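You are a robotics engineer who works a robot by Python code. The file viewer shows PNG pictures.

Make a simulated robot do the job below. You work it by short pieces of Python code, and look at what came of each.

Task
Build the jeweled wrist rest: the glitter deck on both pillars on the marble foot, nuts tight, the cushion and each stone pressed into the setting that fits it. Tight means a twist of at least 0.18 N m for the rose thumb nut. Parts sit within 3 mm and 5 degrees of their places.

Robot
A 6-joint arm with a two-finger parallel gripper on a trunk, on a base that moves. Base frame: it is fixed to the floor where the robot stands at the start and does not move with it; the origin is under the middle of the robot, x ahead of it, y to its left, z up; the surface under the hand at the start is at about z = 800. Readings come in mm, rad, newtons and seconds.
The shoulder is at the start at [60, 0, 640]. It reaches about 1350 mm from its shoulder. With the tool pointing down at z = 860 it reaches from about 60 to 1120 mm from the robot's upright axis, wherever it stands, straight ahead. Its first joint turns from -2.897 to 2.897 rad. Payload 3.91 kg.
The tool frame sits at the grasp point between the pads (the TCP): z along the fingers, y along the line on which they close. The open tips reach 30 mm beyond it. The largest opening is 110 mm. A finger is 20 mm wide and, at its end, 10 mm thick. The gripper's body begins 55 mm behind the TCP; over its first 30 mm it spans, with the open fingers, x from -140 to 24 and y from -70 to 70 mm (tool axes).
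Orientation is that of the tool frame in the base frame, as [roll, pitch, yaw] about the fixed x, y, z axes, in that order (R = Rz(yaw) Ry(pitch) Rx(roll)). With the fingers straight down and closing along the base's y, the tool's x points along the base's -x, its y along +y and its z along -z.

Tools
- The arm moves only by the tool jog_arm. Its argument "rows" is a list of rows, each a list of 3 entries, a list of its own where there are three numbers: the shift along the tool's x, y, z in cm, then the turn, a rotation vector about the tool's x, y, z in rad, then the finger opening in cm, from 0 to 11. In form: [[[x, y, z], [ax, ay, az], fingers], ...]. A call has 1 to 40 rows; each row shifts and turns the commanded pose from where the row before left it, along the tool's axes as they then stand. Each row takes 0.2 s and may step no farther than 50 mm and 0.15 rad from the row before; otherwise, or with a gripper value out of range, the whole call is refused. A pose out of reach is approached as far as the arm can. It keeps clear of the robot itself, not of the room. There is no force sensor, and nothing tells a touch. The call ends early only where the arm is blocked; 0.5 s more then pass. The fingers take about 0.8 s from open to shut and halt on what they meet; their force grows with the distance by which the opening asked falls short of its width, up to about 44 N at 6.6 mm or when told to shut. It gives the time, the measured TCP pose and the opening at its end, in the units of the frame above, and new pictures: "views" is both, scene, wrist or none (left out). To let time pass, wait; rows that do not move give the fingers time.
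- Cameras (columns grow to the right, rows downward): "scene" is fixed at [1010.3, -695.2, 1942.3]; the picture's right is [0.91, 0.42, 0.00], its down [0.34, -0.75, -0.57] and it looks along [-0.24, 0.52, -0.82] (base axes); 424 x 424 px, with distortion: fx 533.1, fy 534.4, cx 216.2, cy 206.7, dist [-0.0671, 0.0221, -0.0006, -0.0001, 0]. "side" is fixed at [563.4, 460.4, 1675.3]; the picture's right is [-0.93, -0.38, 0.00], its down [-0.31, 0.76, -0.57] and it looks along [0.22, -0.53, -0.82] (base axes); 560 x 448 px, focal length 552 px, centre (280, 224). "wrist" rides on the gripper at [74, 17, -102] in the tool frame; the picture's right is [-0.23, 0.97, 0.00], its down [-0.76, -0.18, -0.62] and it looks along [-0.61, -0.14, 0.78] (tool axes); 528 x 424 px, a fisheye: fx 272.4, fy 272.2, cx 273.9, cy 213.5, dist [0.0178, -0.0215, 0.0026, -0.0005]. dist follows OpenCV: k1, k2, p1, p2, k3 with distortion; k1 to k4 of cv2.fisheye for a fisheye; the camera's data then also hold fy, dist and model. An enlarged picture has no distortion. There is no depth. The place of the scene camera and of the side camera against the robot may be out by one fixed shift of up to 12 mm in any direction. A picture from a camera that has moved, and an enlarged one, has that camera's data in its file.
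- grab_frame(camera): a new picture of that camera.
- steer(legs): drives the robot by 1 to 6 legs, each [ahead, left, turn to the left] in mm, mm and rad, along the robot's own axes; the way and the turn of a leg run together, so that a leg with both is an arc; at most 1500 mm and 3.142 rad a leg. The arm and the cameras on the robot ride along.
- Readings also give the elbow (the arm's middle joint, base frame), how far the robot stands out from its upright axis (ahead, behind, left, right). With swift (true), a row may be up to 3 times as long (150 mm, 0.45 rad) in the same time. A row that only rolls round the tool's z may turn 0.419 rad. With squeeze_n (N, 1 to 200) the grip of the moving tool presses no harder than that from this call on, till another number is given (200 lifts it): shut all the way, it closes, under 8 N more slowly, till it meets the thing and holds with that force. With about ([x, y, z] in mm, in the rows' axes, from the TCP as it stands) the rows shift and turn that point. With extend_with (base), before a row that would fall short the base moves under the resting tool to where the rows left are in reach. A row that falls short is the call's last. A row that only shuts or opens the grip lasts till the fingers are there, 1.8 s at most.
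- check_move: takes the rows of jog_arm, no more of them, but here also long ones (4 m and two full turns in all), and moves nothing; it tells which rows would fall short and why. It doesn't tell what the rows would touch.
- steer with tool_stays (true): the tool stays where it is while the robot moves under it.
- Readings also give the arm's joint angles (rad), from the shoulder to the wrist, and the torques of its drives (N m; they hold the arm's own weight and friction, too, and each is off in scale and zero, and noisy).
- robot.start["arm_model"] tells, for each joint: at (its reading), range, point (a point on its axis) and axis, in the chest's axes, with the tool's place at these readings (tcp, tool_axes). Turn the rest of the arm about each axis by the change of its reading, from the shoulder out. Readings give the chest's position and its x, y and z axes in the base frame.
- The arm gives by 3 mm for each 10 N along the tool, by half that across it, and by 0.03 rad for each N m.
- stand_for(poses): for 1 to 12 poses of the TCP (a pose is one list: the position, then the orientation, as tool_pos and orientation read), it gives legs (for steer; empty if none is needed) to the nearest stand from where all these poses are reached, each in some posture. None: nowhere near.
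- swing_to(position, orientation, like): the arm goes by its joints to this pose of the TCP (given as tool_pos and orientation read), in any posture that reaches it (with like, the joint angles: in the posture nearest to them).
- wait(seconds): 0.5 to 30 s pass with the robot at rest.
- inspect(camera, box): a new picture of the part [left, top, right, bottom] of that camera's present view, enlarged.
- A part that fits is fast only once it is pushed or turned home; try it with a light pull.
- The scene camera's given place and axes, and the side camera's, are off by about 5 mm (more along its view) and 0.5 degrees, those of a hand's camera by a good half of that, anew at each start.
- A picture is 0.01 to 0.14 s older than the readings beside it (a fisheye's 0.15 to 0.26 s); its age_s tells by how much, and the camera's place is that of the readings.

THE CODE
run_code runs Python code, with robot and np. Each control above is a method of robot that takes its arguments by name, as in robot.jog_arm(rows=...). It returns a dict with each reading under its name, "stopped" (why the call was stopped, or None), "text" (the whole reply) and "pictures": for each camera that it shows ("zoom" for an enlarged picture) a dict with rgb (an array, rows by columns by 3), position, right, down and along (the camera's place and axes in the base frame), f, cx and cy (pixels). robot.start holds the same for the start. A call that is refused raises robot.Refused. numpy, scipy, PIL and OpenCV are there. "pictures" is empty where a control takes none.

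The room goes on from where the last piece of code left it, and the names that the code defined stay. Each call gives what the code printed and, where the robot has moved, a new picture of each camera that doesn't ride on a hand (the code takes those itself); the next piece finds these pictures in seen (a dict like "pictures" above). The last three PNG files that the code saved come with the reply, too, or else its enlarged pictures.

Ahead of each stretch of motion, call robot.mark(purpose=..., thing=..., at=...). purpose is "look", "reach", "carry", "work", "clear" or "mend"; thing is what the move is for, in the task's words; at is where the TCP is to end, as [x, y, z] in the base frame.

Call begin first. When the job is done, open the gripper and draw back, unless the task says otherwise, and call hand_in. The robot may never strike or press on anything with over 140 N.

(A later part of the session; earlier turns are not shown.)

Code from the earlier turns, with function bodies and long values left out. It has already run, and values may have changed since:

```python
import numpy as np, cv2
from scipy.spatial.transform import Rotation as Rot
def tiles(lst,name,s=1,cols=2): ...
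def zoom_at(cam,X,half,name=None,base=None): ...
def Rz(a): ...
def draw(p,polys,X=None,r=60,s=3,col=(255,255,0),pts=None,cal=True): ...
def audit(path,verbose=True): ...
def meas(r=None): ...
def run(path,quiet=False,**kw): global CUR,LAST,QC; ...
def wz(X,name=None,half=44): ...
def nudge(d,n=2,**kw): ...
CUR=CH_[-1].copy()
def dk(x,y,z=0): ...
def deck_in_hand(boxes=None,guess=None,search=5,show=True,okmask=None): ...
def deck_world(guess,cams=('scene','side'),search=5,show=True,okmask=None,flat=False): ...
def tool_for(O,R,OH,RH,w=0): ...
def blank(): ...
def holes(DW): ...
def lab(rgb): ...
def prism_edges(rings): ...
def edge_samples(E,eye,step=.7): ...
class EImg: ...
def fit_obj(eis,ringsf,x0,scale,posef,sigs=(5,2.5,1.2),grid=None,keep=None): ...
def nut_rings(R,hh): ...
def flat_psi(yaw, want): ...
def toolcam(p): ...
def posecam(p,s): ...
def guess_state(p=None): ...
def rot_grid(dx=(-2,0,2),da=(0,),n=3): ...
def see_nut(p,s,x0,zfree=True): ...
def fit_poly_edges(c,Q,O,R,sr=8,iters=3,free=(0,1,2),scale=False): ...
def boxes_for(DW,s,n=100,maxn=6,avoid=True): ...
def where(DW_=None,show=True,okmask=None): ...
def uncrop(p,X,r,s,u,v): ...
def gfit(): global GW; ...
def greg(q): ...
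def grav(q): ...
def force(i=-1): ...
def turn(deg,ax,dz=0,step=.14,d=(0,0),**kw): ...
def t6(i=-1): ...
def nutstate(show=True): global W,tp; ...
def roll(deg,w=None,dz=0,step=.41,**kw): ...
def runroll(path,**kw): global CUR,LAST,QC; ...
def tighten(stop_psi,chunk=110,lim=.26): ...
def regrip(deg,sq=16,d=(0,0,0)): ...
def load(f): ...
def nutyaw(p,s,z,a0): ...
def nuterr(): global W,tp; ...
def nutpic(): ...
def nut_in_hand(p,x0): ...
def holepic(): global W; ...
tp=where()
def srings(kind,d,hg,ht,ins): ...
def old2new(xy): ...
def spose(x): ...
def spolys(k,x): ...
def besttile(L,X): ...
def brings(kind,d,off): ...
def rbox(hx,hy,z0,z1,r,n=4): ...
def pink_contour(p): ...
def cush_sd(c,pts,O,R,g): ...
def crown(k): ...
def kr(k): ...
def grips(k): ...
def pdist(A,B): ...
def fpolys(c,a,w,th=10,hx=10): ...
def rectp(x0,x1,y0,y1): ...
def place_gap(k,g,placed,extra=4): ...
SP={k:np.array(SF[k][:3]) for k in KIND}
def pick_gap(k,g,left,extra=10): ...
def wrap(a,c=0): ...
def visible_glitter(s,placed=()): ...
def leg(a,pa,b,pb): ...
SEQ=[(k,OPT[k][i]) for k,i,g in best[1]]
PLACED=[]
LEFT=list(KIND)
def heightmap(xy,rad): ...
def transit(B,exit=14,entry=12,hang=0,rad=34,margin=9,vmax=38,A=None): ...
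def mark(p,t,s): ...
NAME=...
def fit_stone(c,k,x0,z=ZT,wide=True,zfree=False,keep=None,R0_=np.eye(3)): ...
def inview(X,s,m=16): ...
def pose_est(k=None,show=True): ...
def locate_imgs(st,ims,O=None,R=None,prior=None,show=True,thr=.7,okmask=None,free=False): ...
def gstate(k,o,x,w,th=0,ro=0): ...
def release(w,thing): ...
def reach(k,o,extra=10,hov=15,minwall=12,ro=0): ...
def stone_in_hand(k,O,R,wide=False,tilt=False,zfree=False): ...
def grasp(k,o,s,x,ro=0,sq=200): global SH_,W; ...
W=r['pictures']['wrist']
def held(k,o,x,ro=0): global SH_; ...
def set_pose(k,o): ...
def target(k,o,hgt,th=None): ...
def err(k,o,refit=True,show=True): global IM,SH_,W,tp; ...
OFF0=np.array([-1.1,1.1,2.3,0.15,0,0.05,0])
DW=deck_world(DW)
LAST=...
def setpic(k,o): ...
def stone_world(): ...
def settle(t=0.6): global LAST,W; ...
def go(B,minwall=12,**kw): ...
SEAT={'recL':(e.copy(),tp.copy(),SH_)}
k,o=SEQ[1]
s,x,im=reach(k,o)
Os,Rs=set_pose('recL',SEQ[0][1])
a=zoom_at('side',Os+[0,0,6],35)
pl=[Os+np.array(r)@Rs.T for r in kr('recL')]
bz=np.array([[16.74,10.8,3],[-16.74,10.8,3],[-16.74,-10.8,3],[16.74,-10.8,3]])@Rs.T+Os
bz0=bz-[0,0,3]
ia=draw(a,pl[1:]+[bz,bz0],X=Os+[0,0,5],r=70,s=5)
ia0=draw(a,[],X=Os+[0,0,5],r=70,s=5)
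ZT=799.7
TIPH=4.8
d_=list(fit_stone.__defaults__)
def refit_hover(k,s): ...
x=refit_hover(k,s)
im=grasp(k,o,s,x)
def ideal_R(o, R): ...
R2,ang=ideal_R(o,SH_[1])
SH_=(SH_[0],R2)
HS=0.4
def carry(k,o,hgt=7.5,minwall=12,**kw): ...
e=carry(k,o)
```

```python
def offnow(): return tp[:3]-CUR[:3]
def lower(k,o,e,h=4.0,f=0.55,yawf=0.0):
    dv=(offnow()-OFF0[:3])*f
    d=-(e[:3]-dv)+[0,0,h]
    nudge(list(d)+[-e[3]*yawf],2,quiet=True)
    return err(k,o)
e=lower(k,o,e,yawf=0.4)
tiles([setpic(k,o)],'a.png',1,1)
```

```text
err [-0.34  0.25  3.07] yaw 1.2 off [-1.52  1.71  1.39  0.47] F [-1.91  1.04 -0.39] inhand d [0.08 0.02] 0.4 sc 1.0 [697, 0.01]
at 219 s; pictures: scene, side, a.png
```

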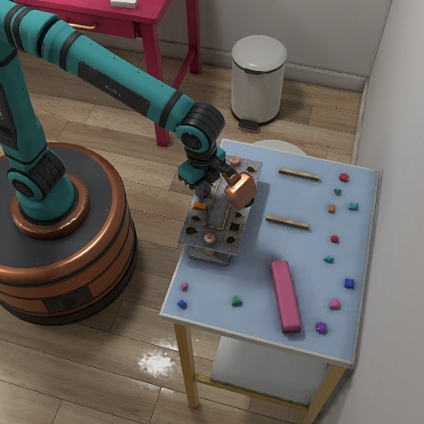

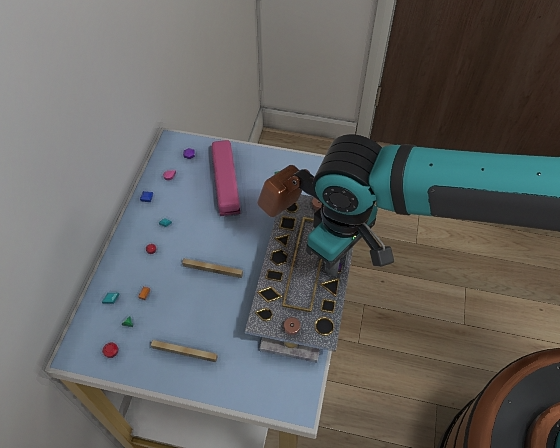

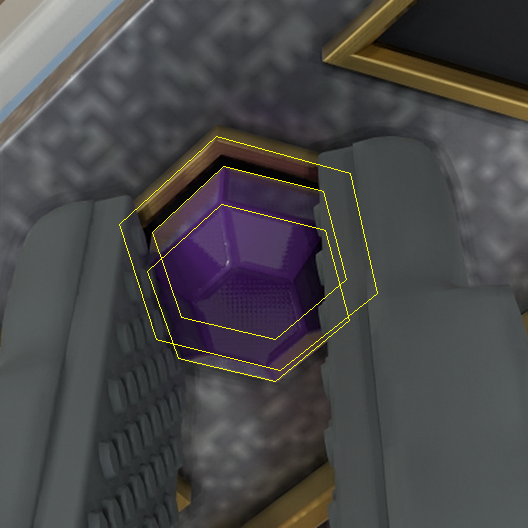

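```python
def press(k,o,e,offz=7.0,f=0.4):
    mark('work',NAME[k],target(k,o,HS))
    of=offnow(); dv=(of-OFF0[:3])*f
    d=-(e[:3]-dv); d[2]=-(e[2]-HS)+of[2]-offz
    A=CUR.copy(); rad=A[:2]/np.linalg.norm(A[:2])
    p1=A.copy(); p1[:2]+=d[:2]; p1[2]-=1.5
    p2=p1.copy(); p2[2]=A[2]+0.62*d[2]
    p3=p1.copy(); p3[2]=A[2]+d[2]; p3[:2]+=0.3*rad
    run(np.array([p1,p2,p3]),quiet=True)
    return err(k,o)
e=press(k,o,e)
tiles([setpic(k,o)],'a.png',1,1)
```

```text
err [ 0.12 -0.35 -0.41] yaw 3.2 off [-1.37  1.03  6.18  0.5 ] F [ 7.79  0.12 10.76] inhand d [-0.3   0.22] 1.9 sc 0.9 [697, 0.01]
at 220 s; pictures: scene, side, a.png
```

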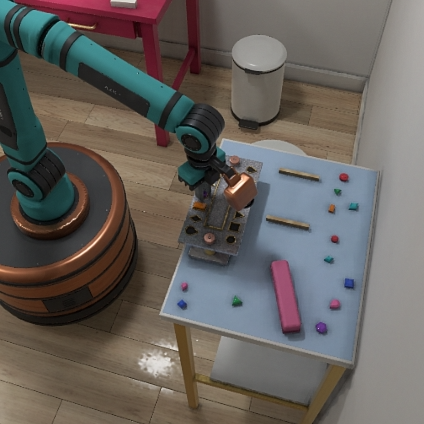

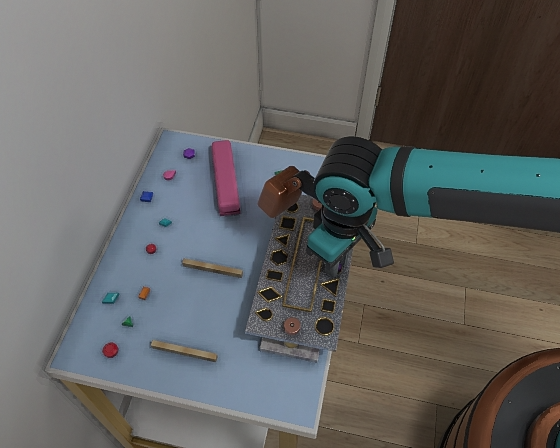

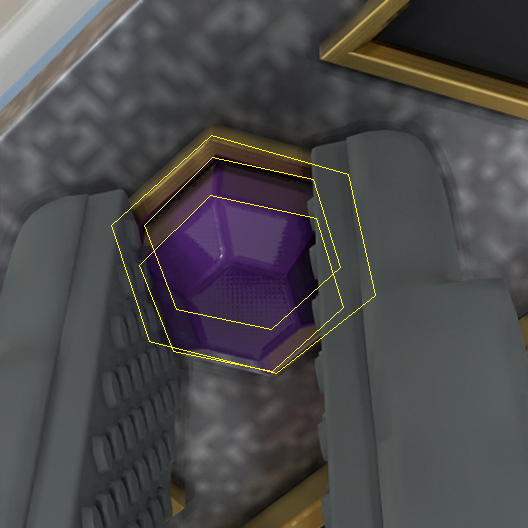

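```python
def pull(k,o,offz=0.0):
    t0=tp.copy(); of=offnow()
    d=np.r_[(of[:2]-OFF0[:2]).clip(-0.8,0.8),of[2]-offz]
    nudge(list(d),2,quiet=True)
    e=err(k,o,refit=False)
    print('PULL moved',tp[:3]-t0[:3],'off',offnow(),'->','FAST' if tp[2]-t0[2]<0.45 else 'NOT FAST')
    return e, tp[2]-t0[2]
e2,dz=pull(k,o)
tiles([setpic(k,o)],'a.png',1,1)
```

```text
err [ 0.14 -0.4  -0.41] yaw 3.3 off [-1.03  1.22  0.    0.61] F [ 1.92 -3.89 -0.96] inhand d [0. 0.] 0.0 sc 0.0 [698, 0.01]
PULL moved [0.07 0.12 0.  ] off [-1.03  1.22  0.  ] -> FAST
at 221 s; pictures: scene, side, a.png
```

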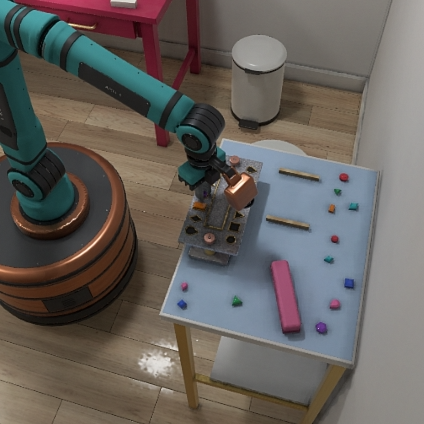

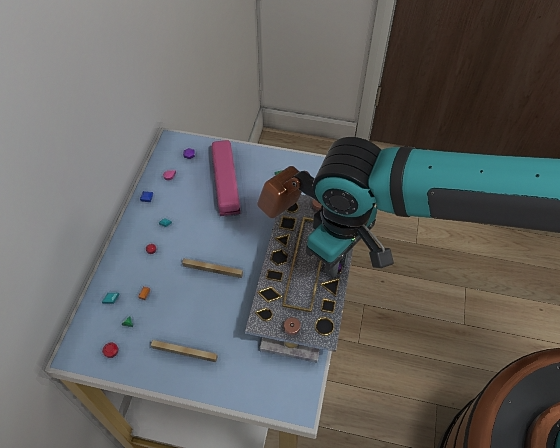

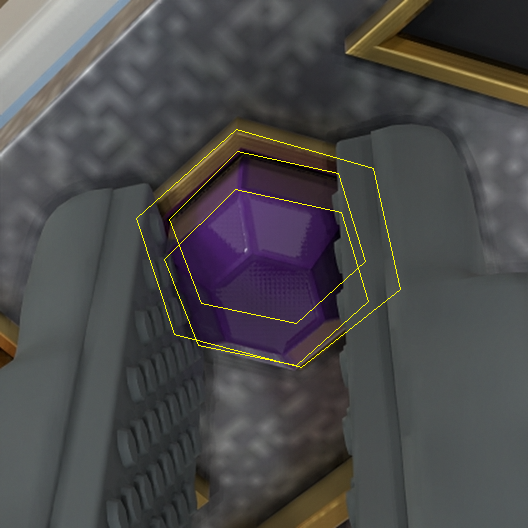

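```python
def done(k,o):
    SEAT[k]=(err(k,o,refit=False,show=False),tp.copy(),SH_)
    release(o['g'][1]+4,NAME[k])
    PLACED.append(k); LEFT.remove(k)
def pick(k,o,minwall=12,ro=0,extra=10):
    s,x,im0=reach(k,o,minwall=minwall,ro=ro,extra=extra)
    if np.abs(x[:2]-SP[k][:2]).max()>1.6: return False,[im0,W['rgb']],(s,x)
    s2=s.copy(); s2[:3]=CUR[:3]+0.4*(s[:3]-CUR[:3])+0.6*np.array([-1.2,1.2,2.0])
    im=grasp(k,o,s2,x,ro=ro)
    print('yaw vs pads %.1f'%ideal_R(o,SH_[1])[1],'width',LAST['grip_width'],'expected %.1f'%(o['g'][1]-0.95))
    return True,[im0,im],(s,x)
done(k,o)
k,o=SEQ[2]
ok,ims,sx=pick(k,o)
tiles(ims+[W['rgb']],'a.png',1,3)
```

```text
rows 13 wall 35 body 102 jm 0.59
pose by stones [('rndS', np.float64(1.1)), ('recS', np.float64(1.6))] [-1.63  1.1   2.31  0.24 -0.01  0.03] dz -0.74 sdz 0.42 res 0.8
rndS seen-known [-0.06  0.02] yaw -0.7 score 1.12 dz by size 1.48
pose by stones [('recS', np.float64(1.5))] [-2.16  2.    3.5   0.26  0.08 -0.15] dz 0.03 sdz 0.87 res 0.9
gripped w 17.1 tip height 6.2 F [-0.15  0.16 -0.35] in hand [-2.14 -0.29 36.18] yaw shift 0.3 score 1.02 dz by size -0.95 tilt -2.9
yaw vs pads 0.3 width 17.1 expected 17.2
at 227 s; pictures: scene, side, a.png
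```

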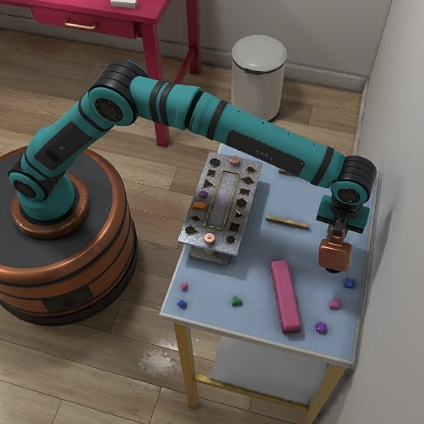

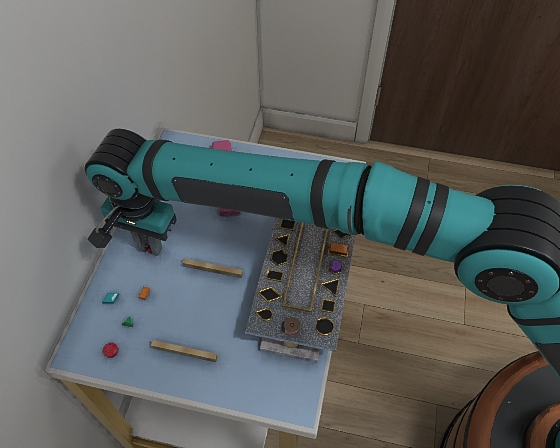

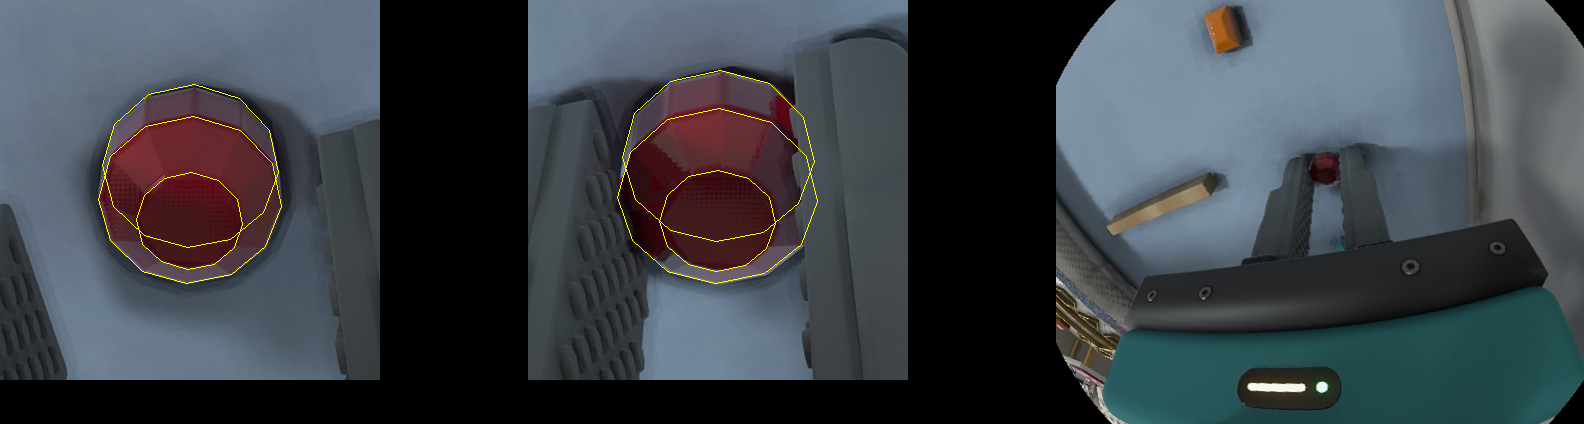

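```python
CC=np.array([74.,17,-102])
def reray(z):
    global SH_
    O=SH_[0]; M=O-[0,0,5]; M2=CC+(M-CC)*(z-5-CC[2])/(M[2]-CC[2]); SH_=(M2+[0,0,5],SH_[1]); print('in hand ->',SH_[0])
def square(o):
    global SH_
    SH_=(SH_[0],ideal_R(o,SH_[1])[0])
reray(35.1); square(o)
e=carry(k,o); im1=setpic(k,o)
if np.abs(e[:2]).max()<3.5 and 5<e[2]<10:
    e=lower(k,o,e,h=4.2,yawf=0.3)
tiles([im1,setpic(k,o)],'a.png',1,2)
```

```text
in hand -> [-1.52 -0.15 35.1 ]
rows 11 wall 34 body 95 jm 0.60
err [0.54 1.11 6.42] yaw 1.4 off [-0.6   2.19  1.23  0.56] F [-0.24 -0.11  0.03] inhand d [ 0.12 -0.08] 1.0 sc 1.0 [936, 0.01]
err [0.19 1.25 5.35] yaw 0.7 off [-0.77  3.1   2.96  0.48] F [ 0.33 -0.74 -0.13] inhand d [0.01 0.  ] -0.2 sc 1.0 [846, 0.01]
at 231 s; pictures: scene, side, a.png
```

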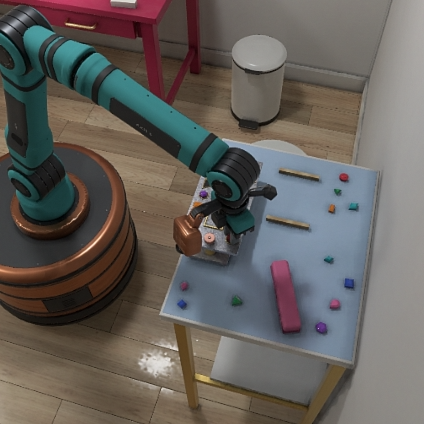

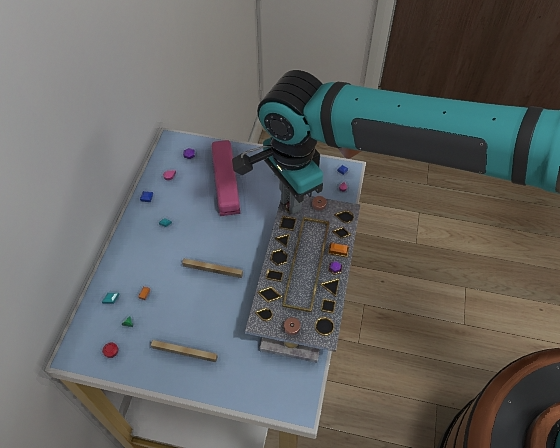

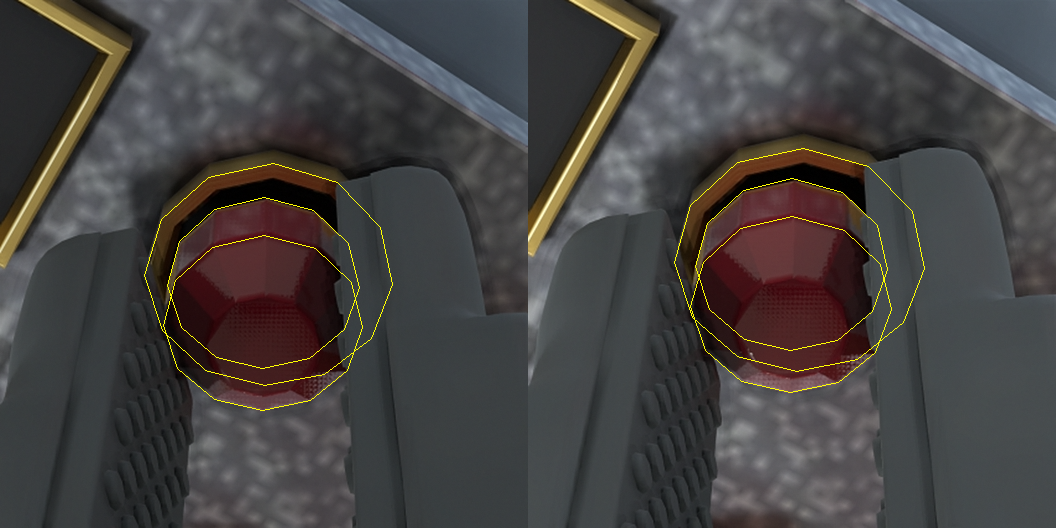

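```python
OFFM=np.array([-1.1,1.5,2.0])
def lower(k,o,e,h=4.0,f=0.45,yawf=0.0):
    dv=(offnow()-OFFM)*f
    d=-(e[:3]-dv)+[0,0,h]
    nudge(list(d)+[-e[3]*yawf],2,quiet=True)
    return err(k,o,refit=h>3)
print(meas()[:3]-CUR[:3])
e=lower(k,o,e,h=1.3,f=0.35)
print(meas()[:3]-CUR[:3])
tiles([setpic(k,o)],'a.png',1,2)
```

```text
[-2.01  3.79  2.  ]
err [-0.29  0.43  2.38] yaw 0.7 off [-1.18  2.97  3.71  0.47] F [1.41 0.36 0.75] inhand d [0. 0.] 0.0 sc 0.0 [850, 0.01]
[-1.53  3.18  3.62]
at 232 s; pictures: scene, side, a.png
```

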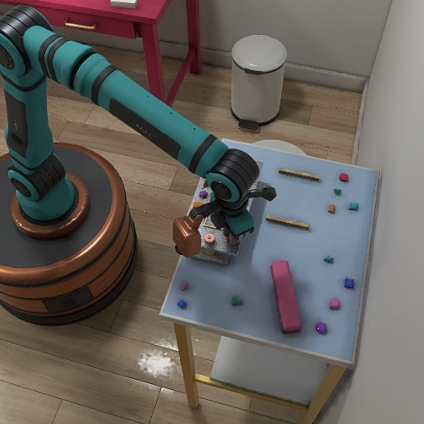

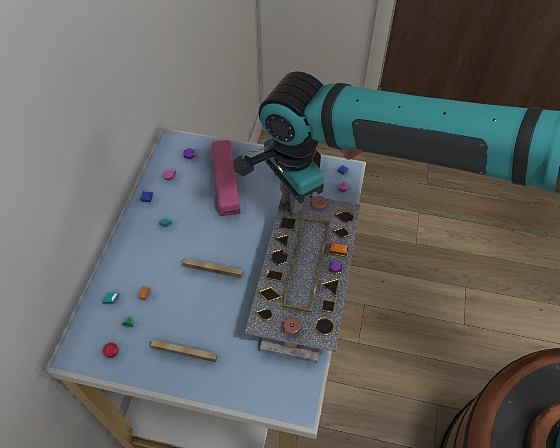

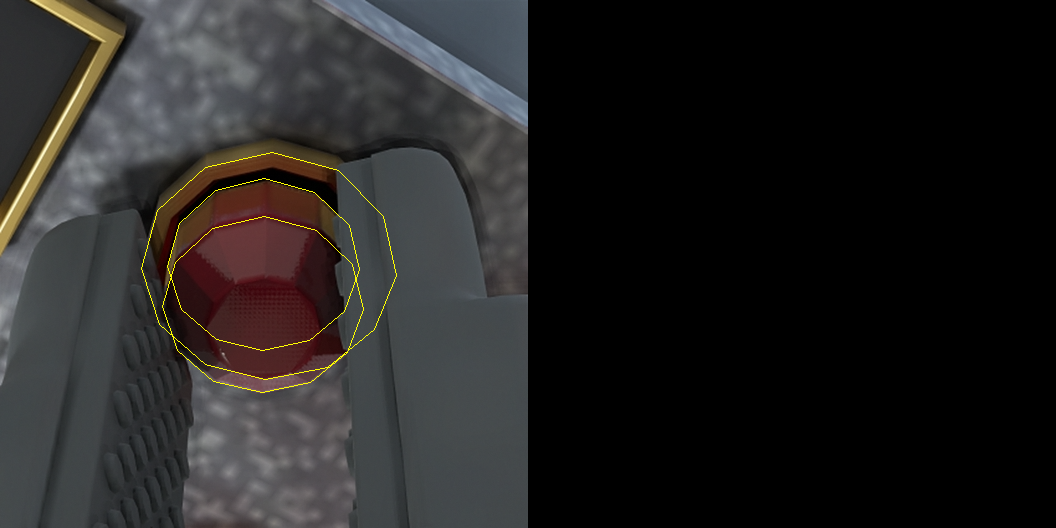

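```python
HS=0.0
def press(k,o,e,over=5.2,f=0.2):
    mark('work',NAME[k],target(k,o,HS))
    of=offnow(); dv=(of-OFFM)*f
    offz=over+np.clip(0.5*of[2]+0.5*OFFM[2],1.5,3.0)
    d=-(e[:3]-dv); d[2]=-(e[2]-HS)+of[2]-offz
    A=CUR.copy(); rad=A[:2]/np.linalg.norm(A[:2])
    p1=A.copy(); p1[:2]+=d[:2]; p1[2]-=min(1.5,max(0.3,e[2]-2))
    p2=p1.copy(); p2[2]=A[2]+0.62*d[2]
    p3=p1.copy(); p3[2]=A[2]+d[2]; p3[:2]+=0.3*rad
    run(np.array([p1,p2,p3]),quiet=True)
    return err(k,o,refit=False)
def pull(k,o,offz=-0.2):
    t0=tp.copy(); of=offnow()
    d=np.r_[0.5*(of[:2]-OFFM[:2]).clip(-1,1),of[2]-offz]
    nudge(list(d),2,quiet=True)
    e=err(k,o,refit=False)
    print('PULL moved',tp[:3]-t0[:3],'off',offnow(),'->','FAST' if tp[2]-t0[2]<0.45 else 'NOT FAST')
    return e, tp[2]-t0[2]
e=press(k,o,e); im1=setpic(k,o)
if e[2]<0.9: e2,dz=pull(k,o)
tiles([im1,setpic(k,o)],'a.png',1,2)
```

```text
err [0.06 0.05 0.54] yaw 0.7 off [-1.46  2.68  8.6   0.49] F [ 5.68  1.18 16.03] inhand d [0. 0.] 0.0 sc 0.0 [766, 0.01]
err [0.07 0.04 0.54] yaw 0.7 off [-1.15  2.09 -0.2   0.49] F [-2.28  3.21 -2.1 ] inhand d [0. 0.] 0.0 sc 0.0 [770, 0.01]
PULL moved [ 0.13 -0.1   0.  ] off [-1.15  2.09 -0.2 ] -> FAST
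at 233 s; pictures: scene, side, a.png
```

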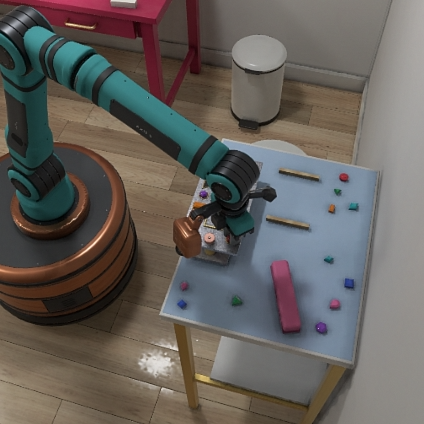

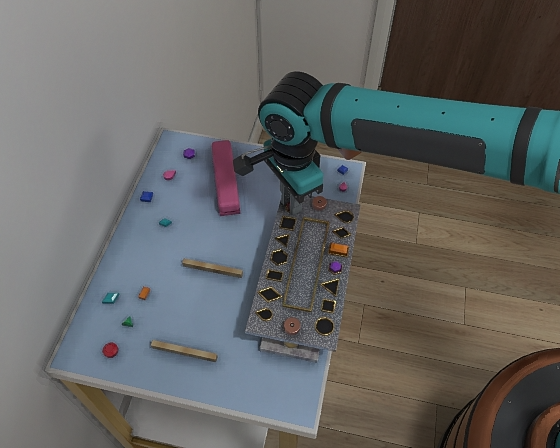

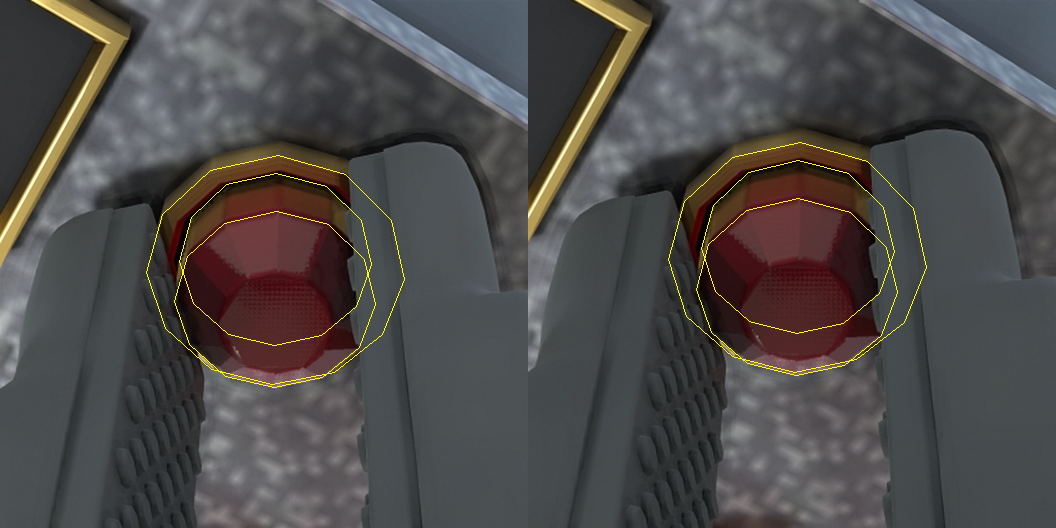

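```python
HS=0.3
def pick(k,o,minwall=12,ro=0,extra=10):
    s,x,im0=reach(k,o,minwall=minwall,ro=ro,extra=extra)
    if np.abs(x[:2]-SP[k][:2]).max()>1.6: return False,[im0,W['rgb']],(s,x)
    s2=s.copy(); s2[:3]=CUR[:3]+0.5*(s[:3]-CUR[:3])+0.5*OFFM
    im=grasp(k,o,s2,x,ro=ro)
    print('yaw vs pads %.1f'%ideal_R(o,SH_[1])[1],'width',LAST['grip_width'],'expected %.1f'%(o['g'][1]-0.95))
    return True,[im0,im],(s,x)
done(k,o)
k,o=SEQ[3]
ok,ims,sx=pick(k,o)
tiles(ims+[W['rgb']],'a.png',1,3)
```

```text
rows 8 wall 190 body 102 jm 0.66
pose by glitter [0.85 2.57 1.52 0.26 0.06 0.3 ] n,sd [213, 0.04]
triL seen-known [0.92 0.05] yaw 0.0 score 1.58 dz by size -0.68
pose by glitter [-0.35  3.05  1.86  0.37 -0.07  0.01] n,sd [157, 0.05]
gripped w 20.5 tip height 4.9 F [ 0.25 -0.94 -0.42] in hand [-0.48  3.85 34.91] yaw shift 0.2 score 1.16 dz by size -0.37 tilt -3.0
yaw vs pads 0.1 width 20.5 expected 20.5
at 239 s; pictures: scene, side, a.png
```

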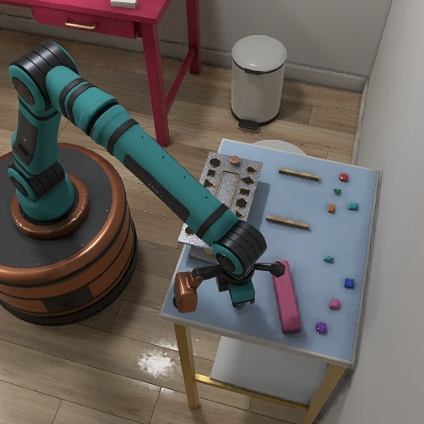

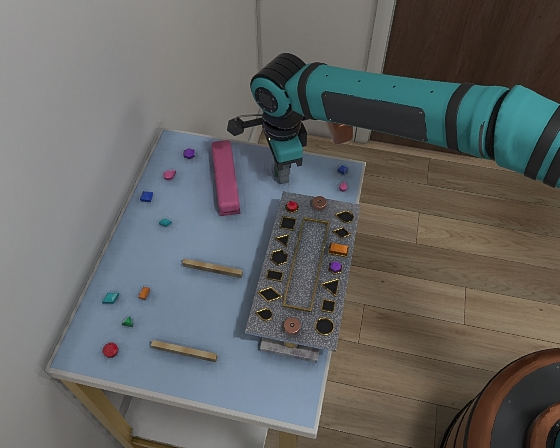

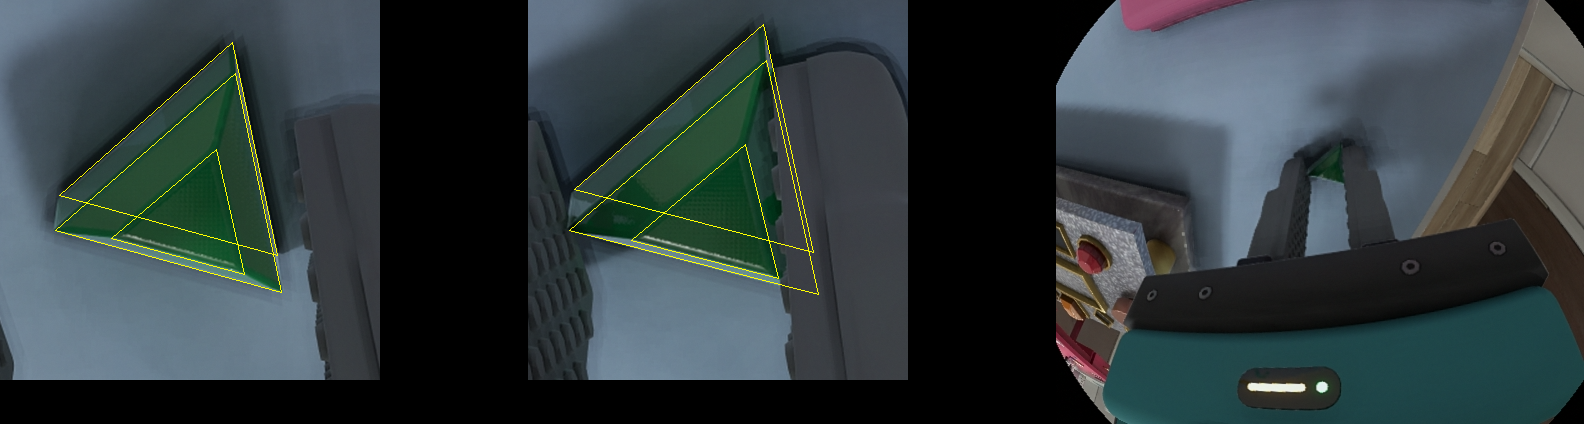

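```python
DWn=deck_world(DW); print('deck shift',DWn[0]-DW[0], np.degrees(Rot.from_matrix(DWn[1]@DW[1].T).as_rotvec()))
if np.abs(DWn[0]-DW[0]).max()<3: DW=(np.r_[DWn[0][:2],DW[0][2]],Rz(np.arctan2(DWn[1][1,0],DWn[1][0,0])-np.arctan2(DW[1][1,0],DW[1][0,0]))@DW[1])
square(o)
def approach(k,o,minwall=12):
    e=carry(k,o,hgt=7.0,minwall=minwall); ims=[setpic(k,o)]
    if np.abs(e[:2]).max()<3.5 and 4<e[2]<10:
        e=lower(k,o,e,h=3.4,f=0.3,yawf=0.5); ims.append(setpic(k,o))
    return e,ims
e,ims=approach(k,o)
tiles(ims,'a.png',1,2)
```

```text
deck world: n [569, 734] med 0.029 O [699.61   1.21 862.71] normal(deg) [-0.  0.] yaw 9.65
deck shift [-0.38 -0.    0.  ] [-0.01  0.   -0.09]
rows 13 wall 190 body 95 jm 0.50
err [-0.42  0.88  6.39] yaw 0.2 off [-1.44  1.84  1.71  0.38] F [ 0.58 -0.25  0.54] inhand d [-0.02  0.03] -0.1 sc 1.1 [938, 0.01]
err [-0.15  0.27  3.42] yaw 0.2 off [-1.55  2.04  1.81  0.48] F [1.15 0.69 0.45] inhand d [ 0.04 -0.03] 0.1 sc 1.1 [818, 0.01]
at 244 s; pictures: scene, side, a.png
```

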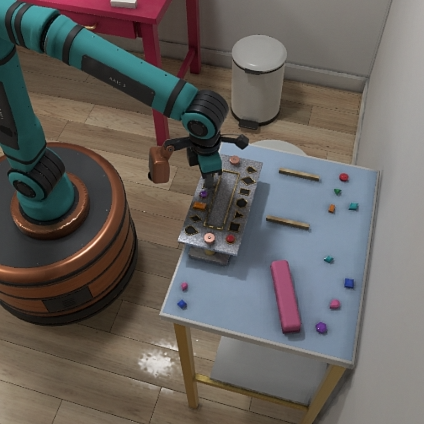

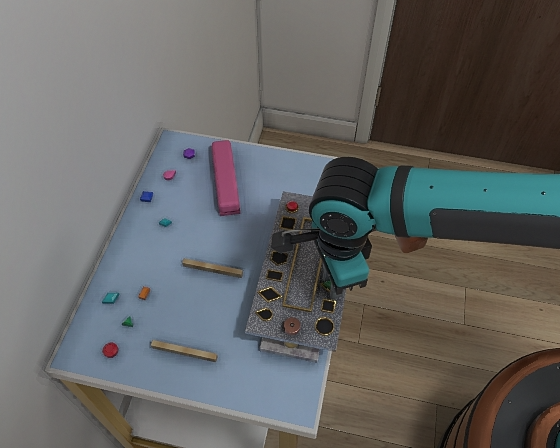

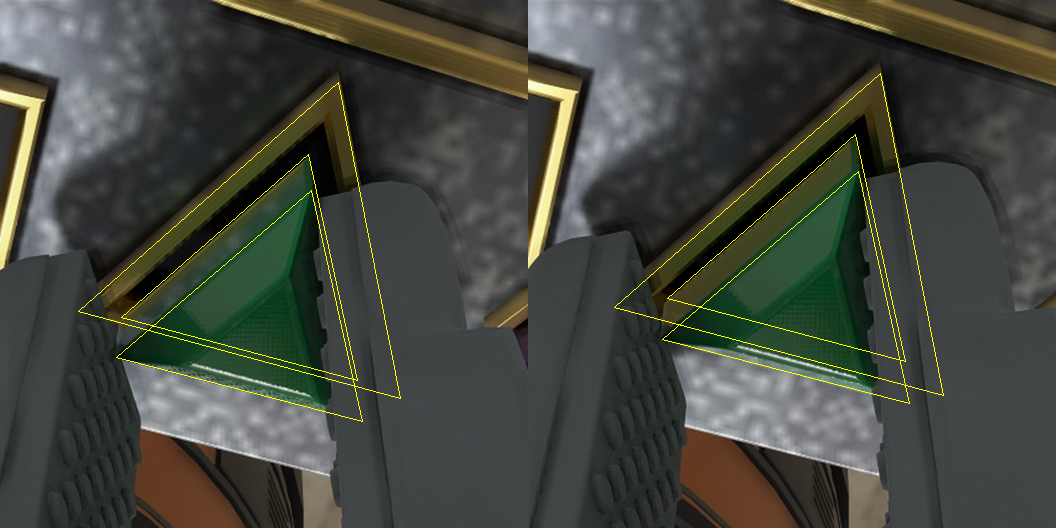

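```python
def seat(k,o,e):
    e=press(k,o,e); ims=[setpic(k,o)]; fast=False
    if e[2]<1.2:
        e2,dz=pull(k,o); fast=dz<0.45; ims.append(setpic(k,o))
    return e,fast,ims
e,fast,ims=seat(k,o,e)
tiles(ims,'a.png',1,2)
```

```text
err [0.4  0.01 1.03] yaw 0.2 off [-1.4   1.9   7.83  0.45] F [ 8.12  3.32 12.82] inhand d [0. 0.] 0.0 sc 0.0 [799, 0.01]
err [0.41 0.03 1.03] yaw 0.2 off [-1.24  1.69 -0.19  0.46] F [-0.35  1.37 -3.65] inhand d [0. 0.] 0.0 sc 0.0 [780, 0.01]
PULL moved [ 0.01 -0.01  0.01] off [-1.24  1.69 -0.19] -> FAST
at 246 s; pictures: scene, side, a.png
```

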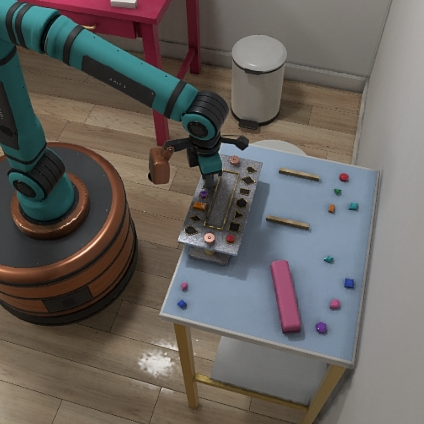

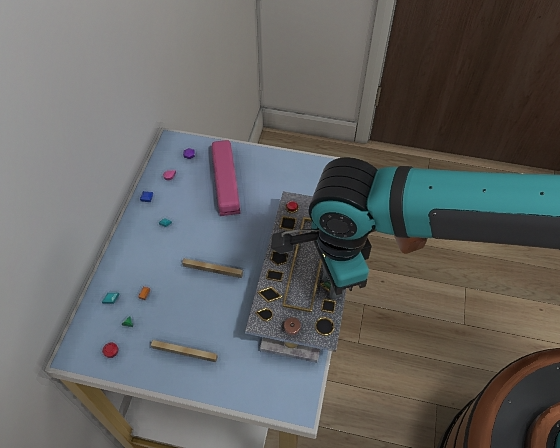

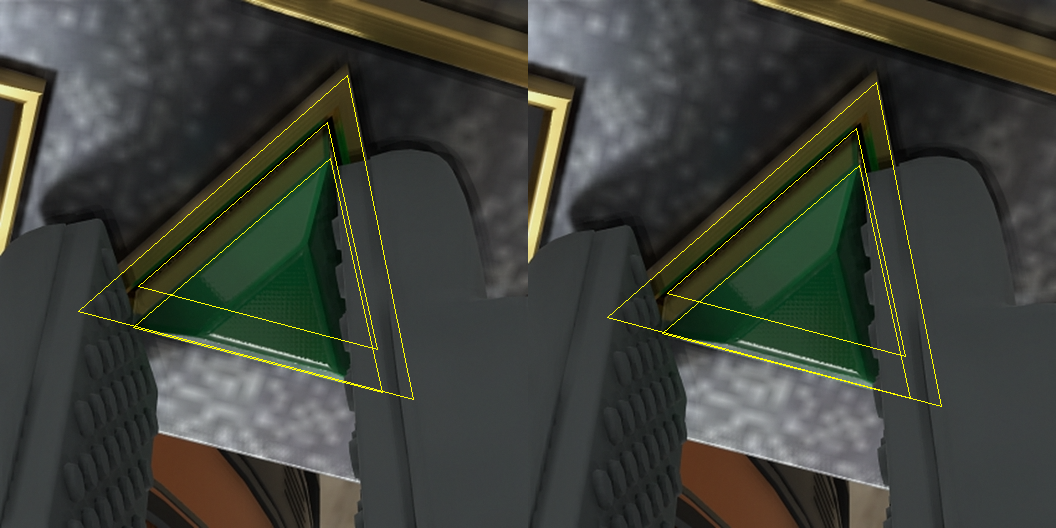

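```python
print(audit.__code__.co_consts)
for idx in (4,7,10):
    kk,oo=SEQ[idx]
    for ro in (-5,-2.5,0,2.5,5):
        G=gstate(kk,oo,SP[kk],oo['g'][1]+10,ro=ro)
        print(kk,ro,audit(np.array([G-OFF0]),False), round(oo['gap'],1))
blank()
```

```text
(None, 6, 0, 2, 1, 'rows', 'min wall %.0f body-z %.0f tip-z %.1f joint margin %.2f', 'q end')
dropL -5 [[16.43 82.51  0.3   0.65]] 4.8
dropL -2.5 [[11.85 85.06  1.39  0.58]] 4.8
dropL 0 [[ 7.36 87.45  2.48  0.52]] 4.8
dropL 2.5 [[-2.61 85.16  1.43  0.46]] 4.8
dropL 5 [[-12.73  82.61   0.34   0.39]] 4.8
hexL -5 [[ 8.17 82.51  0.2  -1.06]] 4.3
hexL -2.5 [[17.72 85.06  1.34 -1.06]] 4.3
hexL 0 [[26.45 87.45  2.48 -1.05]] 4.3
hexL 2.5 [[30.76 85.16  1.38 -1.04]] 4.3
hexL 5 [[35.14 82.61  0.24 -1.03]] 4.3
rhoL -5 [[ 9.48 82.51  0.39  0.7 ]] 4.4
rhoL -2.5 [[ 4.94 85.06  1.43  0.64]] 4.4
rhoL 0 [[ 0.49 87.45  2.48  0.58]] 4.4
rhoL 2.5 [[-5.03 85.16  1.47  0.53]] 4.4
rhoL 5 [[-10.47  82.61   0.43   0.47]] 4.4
at 246 s; pictures: a.png
```

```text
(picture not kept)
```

```python
done(k,o)
k,o=SEQ[4]
ok,ims,sx=pick(k,o,minwall=8,ro=-2)
tiles(ims+[W['rgb']],'a.png',1,3)
```

```text
rows 15 wall 11 body 101 jm 0.50
pose by stones [('dropL', np.float64(1.1)), ('sqL', np.float64(1.5))] [-0.76  1.    1.77  0.2  -0.08  0.01] dz -0.24 sdz 0.51 res 0.3
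dropL seen-known [-0.06  0.02] yaw -0.8 score 1.18 dz by size -0.34
pose by stones [('sqL', np.float64(1.5))] [-0.01  1.74  2.82  0.1   0.11 -0.16] dz 0.01 sdz 0.90 res 0.5
gripped w 18.9 tip height 5.7 F [ 0.05 -0.13  0.72] in hand [ 1.65 -0.23 35.69] yaw shift 0.8 score 0.94 dz by size -0.49 tilt 0.1
yaw vs pads 0.9 width 18.9 expected 19.0
at 252 s; pictures: scene, side, a.png
```

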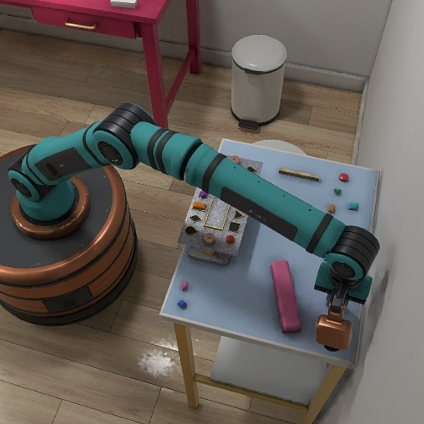

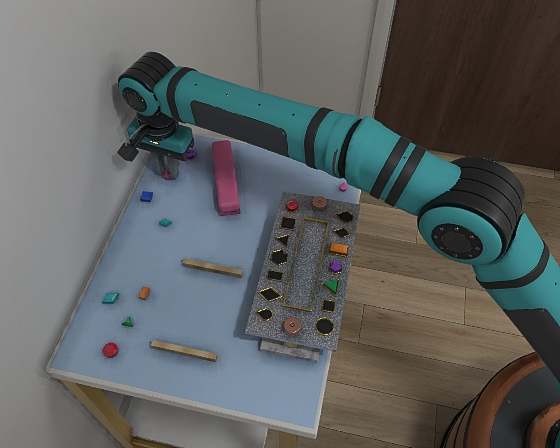

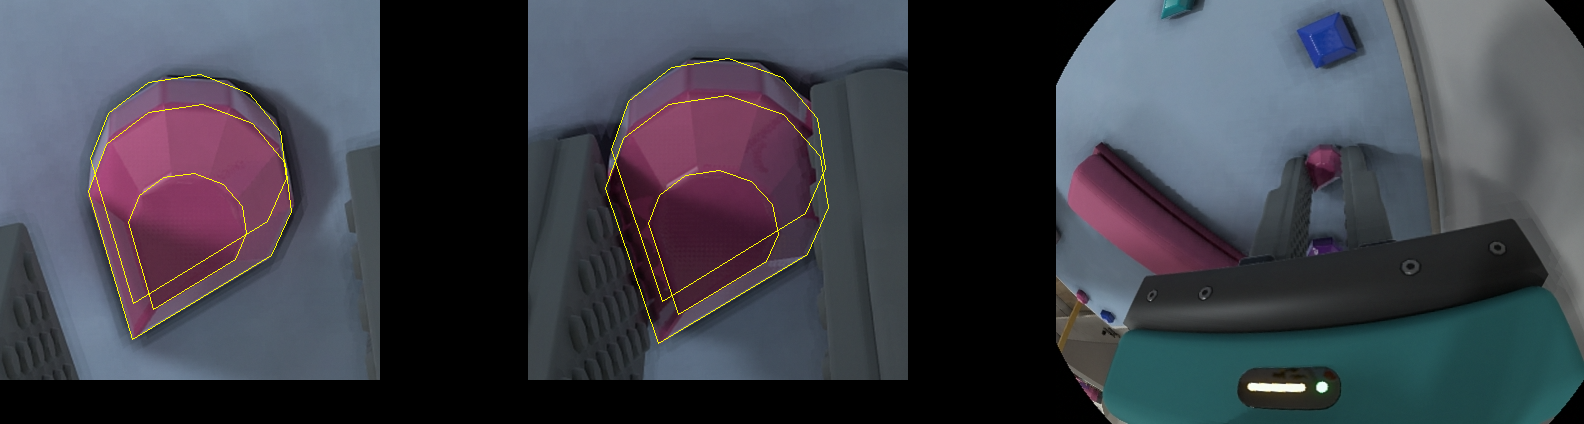

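```python
def blend(wm=0.4): reray(wm*SH_[0][2]+(1-wm)*(30+TIPH))
blend(); square(o)
T=target(k,o,7)-OFF0; T[6]=0; print(T)
A_=audit(transit(T,hang=6,exit=16,entry=12)); print(A_.min(0))
if A_[:,0].min()>8 and A_[:,3].min()>0.1:
    e,ims=approach(k,o,minwall=8)
    tiles(ims,'a.png',1,2)
```

```text
in hand -> [ 1.94 -0.16 35.16]
[ 670.16 -113.33  902.55   43.95    0.     -0.05    0.  ]
Traceback (most recent call last):
  File "code139", line 4, in <module>
    A_=audit(transit(T,hang=6,exit=16,entry=12)); print(A_.min(0))
  File "code24", line 33, in audit
    p,R=st2pose(s); q=ik(p,R,q); b,f=handpts(p,R,q,s[6]); T=tbs(b); F=tbs(f)
        ~~~~~~~^^^
  File "code24", line 6, in st2pose
    def st2pose(s): return np.array(s[:3]),ori(*s[3:6])
                                           ~~~^^^^^^^^^
  File "code23", line 25, in ori
    return Rz(np.radians(psi))@np.diag([-1,1,-1.])@Rot.from_euler('YX',np.radians([th,ro])).as_matrix()
           ~~^^^^^^^^^^^^^^^^^
ValueError: setting an array element with a sequence. The requested array has an inhomogeneous shape after 2 dimensions. The detected shape was (3, 3) + inhomogeneous part.
at 252 s; pictures: none, as the robot has not moved
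```

```python
tr=transit(T,hang=6,exit=16,entry=12); print([type(t) for t in tr], len(tr))
pth=[t for t in tr if isinstance(t,np.ndarray) and t.ndim==2][0]
A_=audit(pth); print(A_.min(0))
if A_[:,0].min()>8 and A_[:,3].min()>0.1:
    e,ims=approach(k,o,minwall=8)
    tiles(ims,'a.png',1,2)
```

```text
[<class 'numpy.ndarray'>, <class 'numpy.bool'>] 2
rows 14 min wall 11 body-z 94 tip-z 10.8 joint margin 0.55 q end [ 0.18  0.07  1.81  0.    1.27 -0.95]
[10.95 94.16 10.76  0.55]
rows 14 wall 11 body 94 jm 0.55
err [-1.02 -0.78  6.02] yaw 0.7 off [-2.14  0.24  1.33  0.29] F [-1.23  0.82 -0.85] inhand d [-0.05  0.05] 0.5 sc 1.0 [90, 0.03]
err [-0.49 -0.24  4.59] yaw 0.5 off [-2.23  0.39  2.71  0.46] F [-2.22  0.91  0.04] inhand d [-0.01  0.  ] -0.0 sc 1.1 [121, 0.02]
at 257 s; pictures: scene, side, a.png
```

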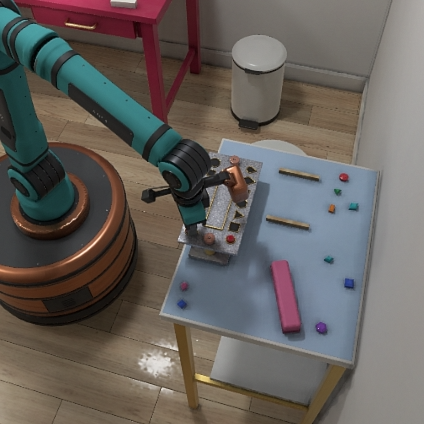

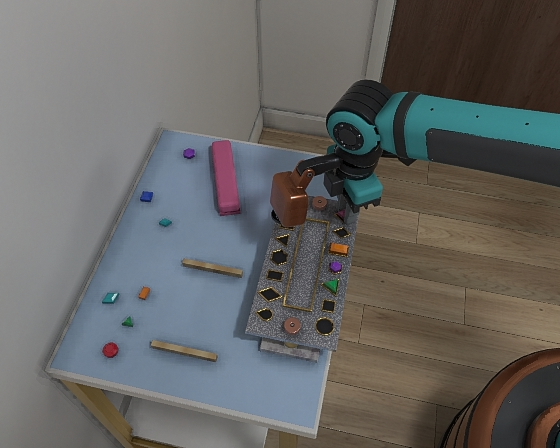

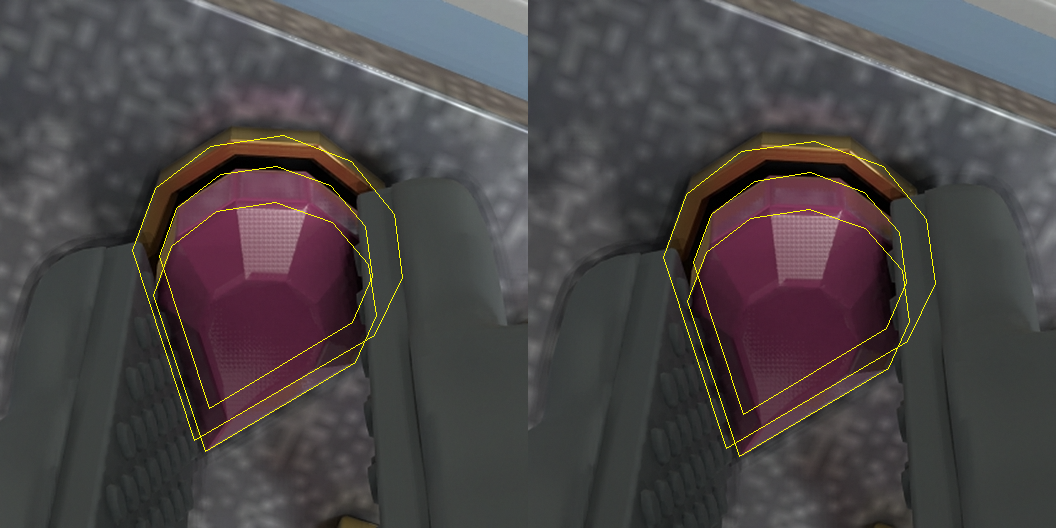

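```python
e,fast,ims=seat(k,o,e)
tiles(ims,'a.png',1,2)
```

```text
err [ 0.25 -0.1   0.8 ] yaw 0.1 off [-2.01  0.51  8.06  0.13] F [-4.06  2.76 12.07] inhand d [0. 0.] 0.0 sc 0.0 [87, 0.03]
err [0.07 0.08 0.58] yaw 0.1 off [-1.63  1.08 -0.41  0.04] F [-6.2   6.3  -2.94] inhand d [0. 0.] 0.0 sc 0.0 [88, 0.03]
PULL moved [-0.08  0.07 -0.21] off [-1.63  1.08 -0.41] -> FAST
at 258 s; pictures: scene, side, a.png
```

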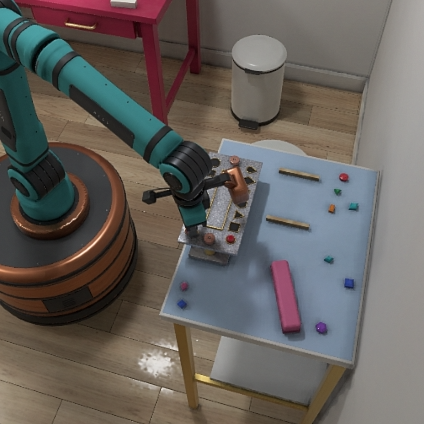

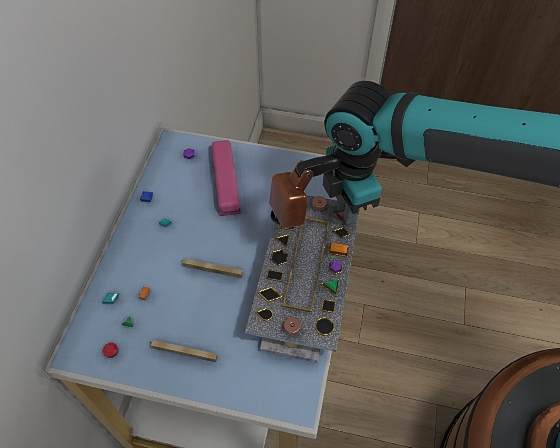

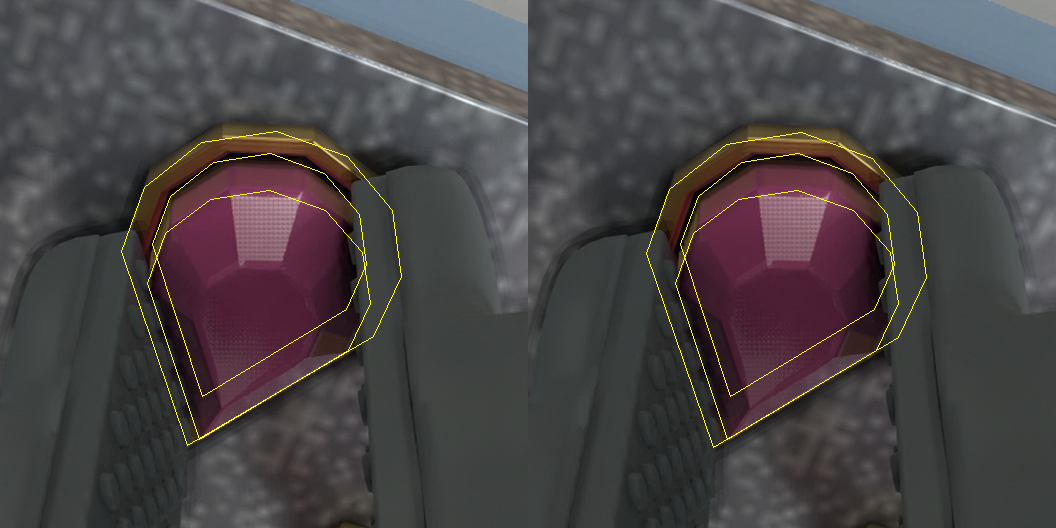

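```python
done(k,o)
k,o=SEQ[5]
ok,ims,sx=pick(k,o)
tiles(ims+[W['rgb']],'a.png',1,3)
```

```text
rows 8 wall 294 body 102 jm 0.72
pose by stones [('dropS', np.float64(1.1))] [-1.67  1.65  1.7   0.22  0.04 -0.04] dz -0.02 sdz 0.85 res 0.5
dropS seen-known [ 0.01 -0.  ] yaw -0.0 score 1.12 dz by size 0.23
pose by stones [] [-1.01  1.42  2.07  0.26 -0.   -0.09] dz 0.00 sdz 0.90 res 0.0
gripped w 14.0 tip height 5.0 F [-0.85 -0.05  0.37] in hand [-1.67  1.1  35.02] yaw shift 7.4 score 0.59 dz by size 10.96 tilt 6.0
yaw vs pads 7.4 width 14.0 expected 14.2
at 264 s; pictures: scene, side, a.png
```

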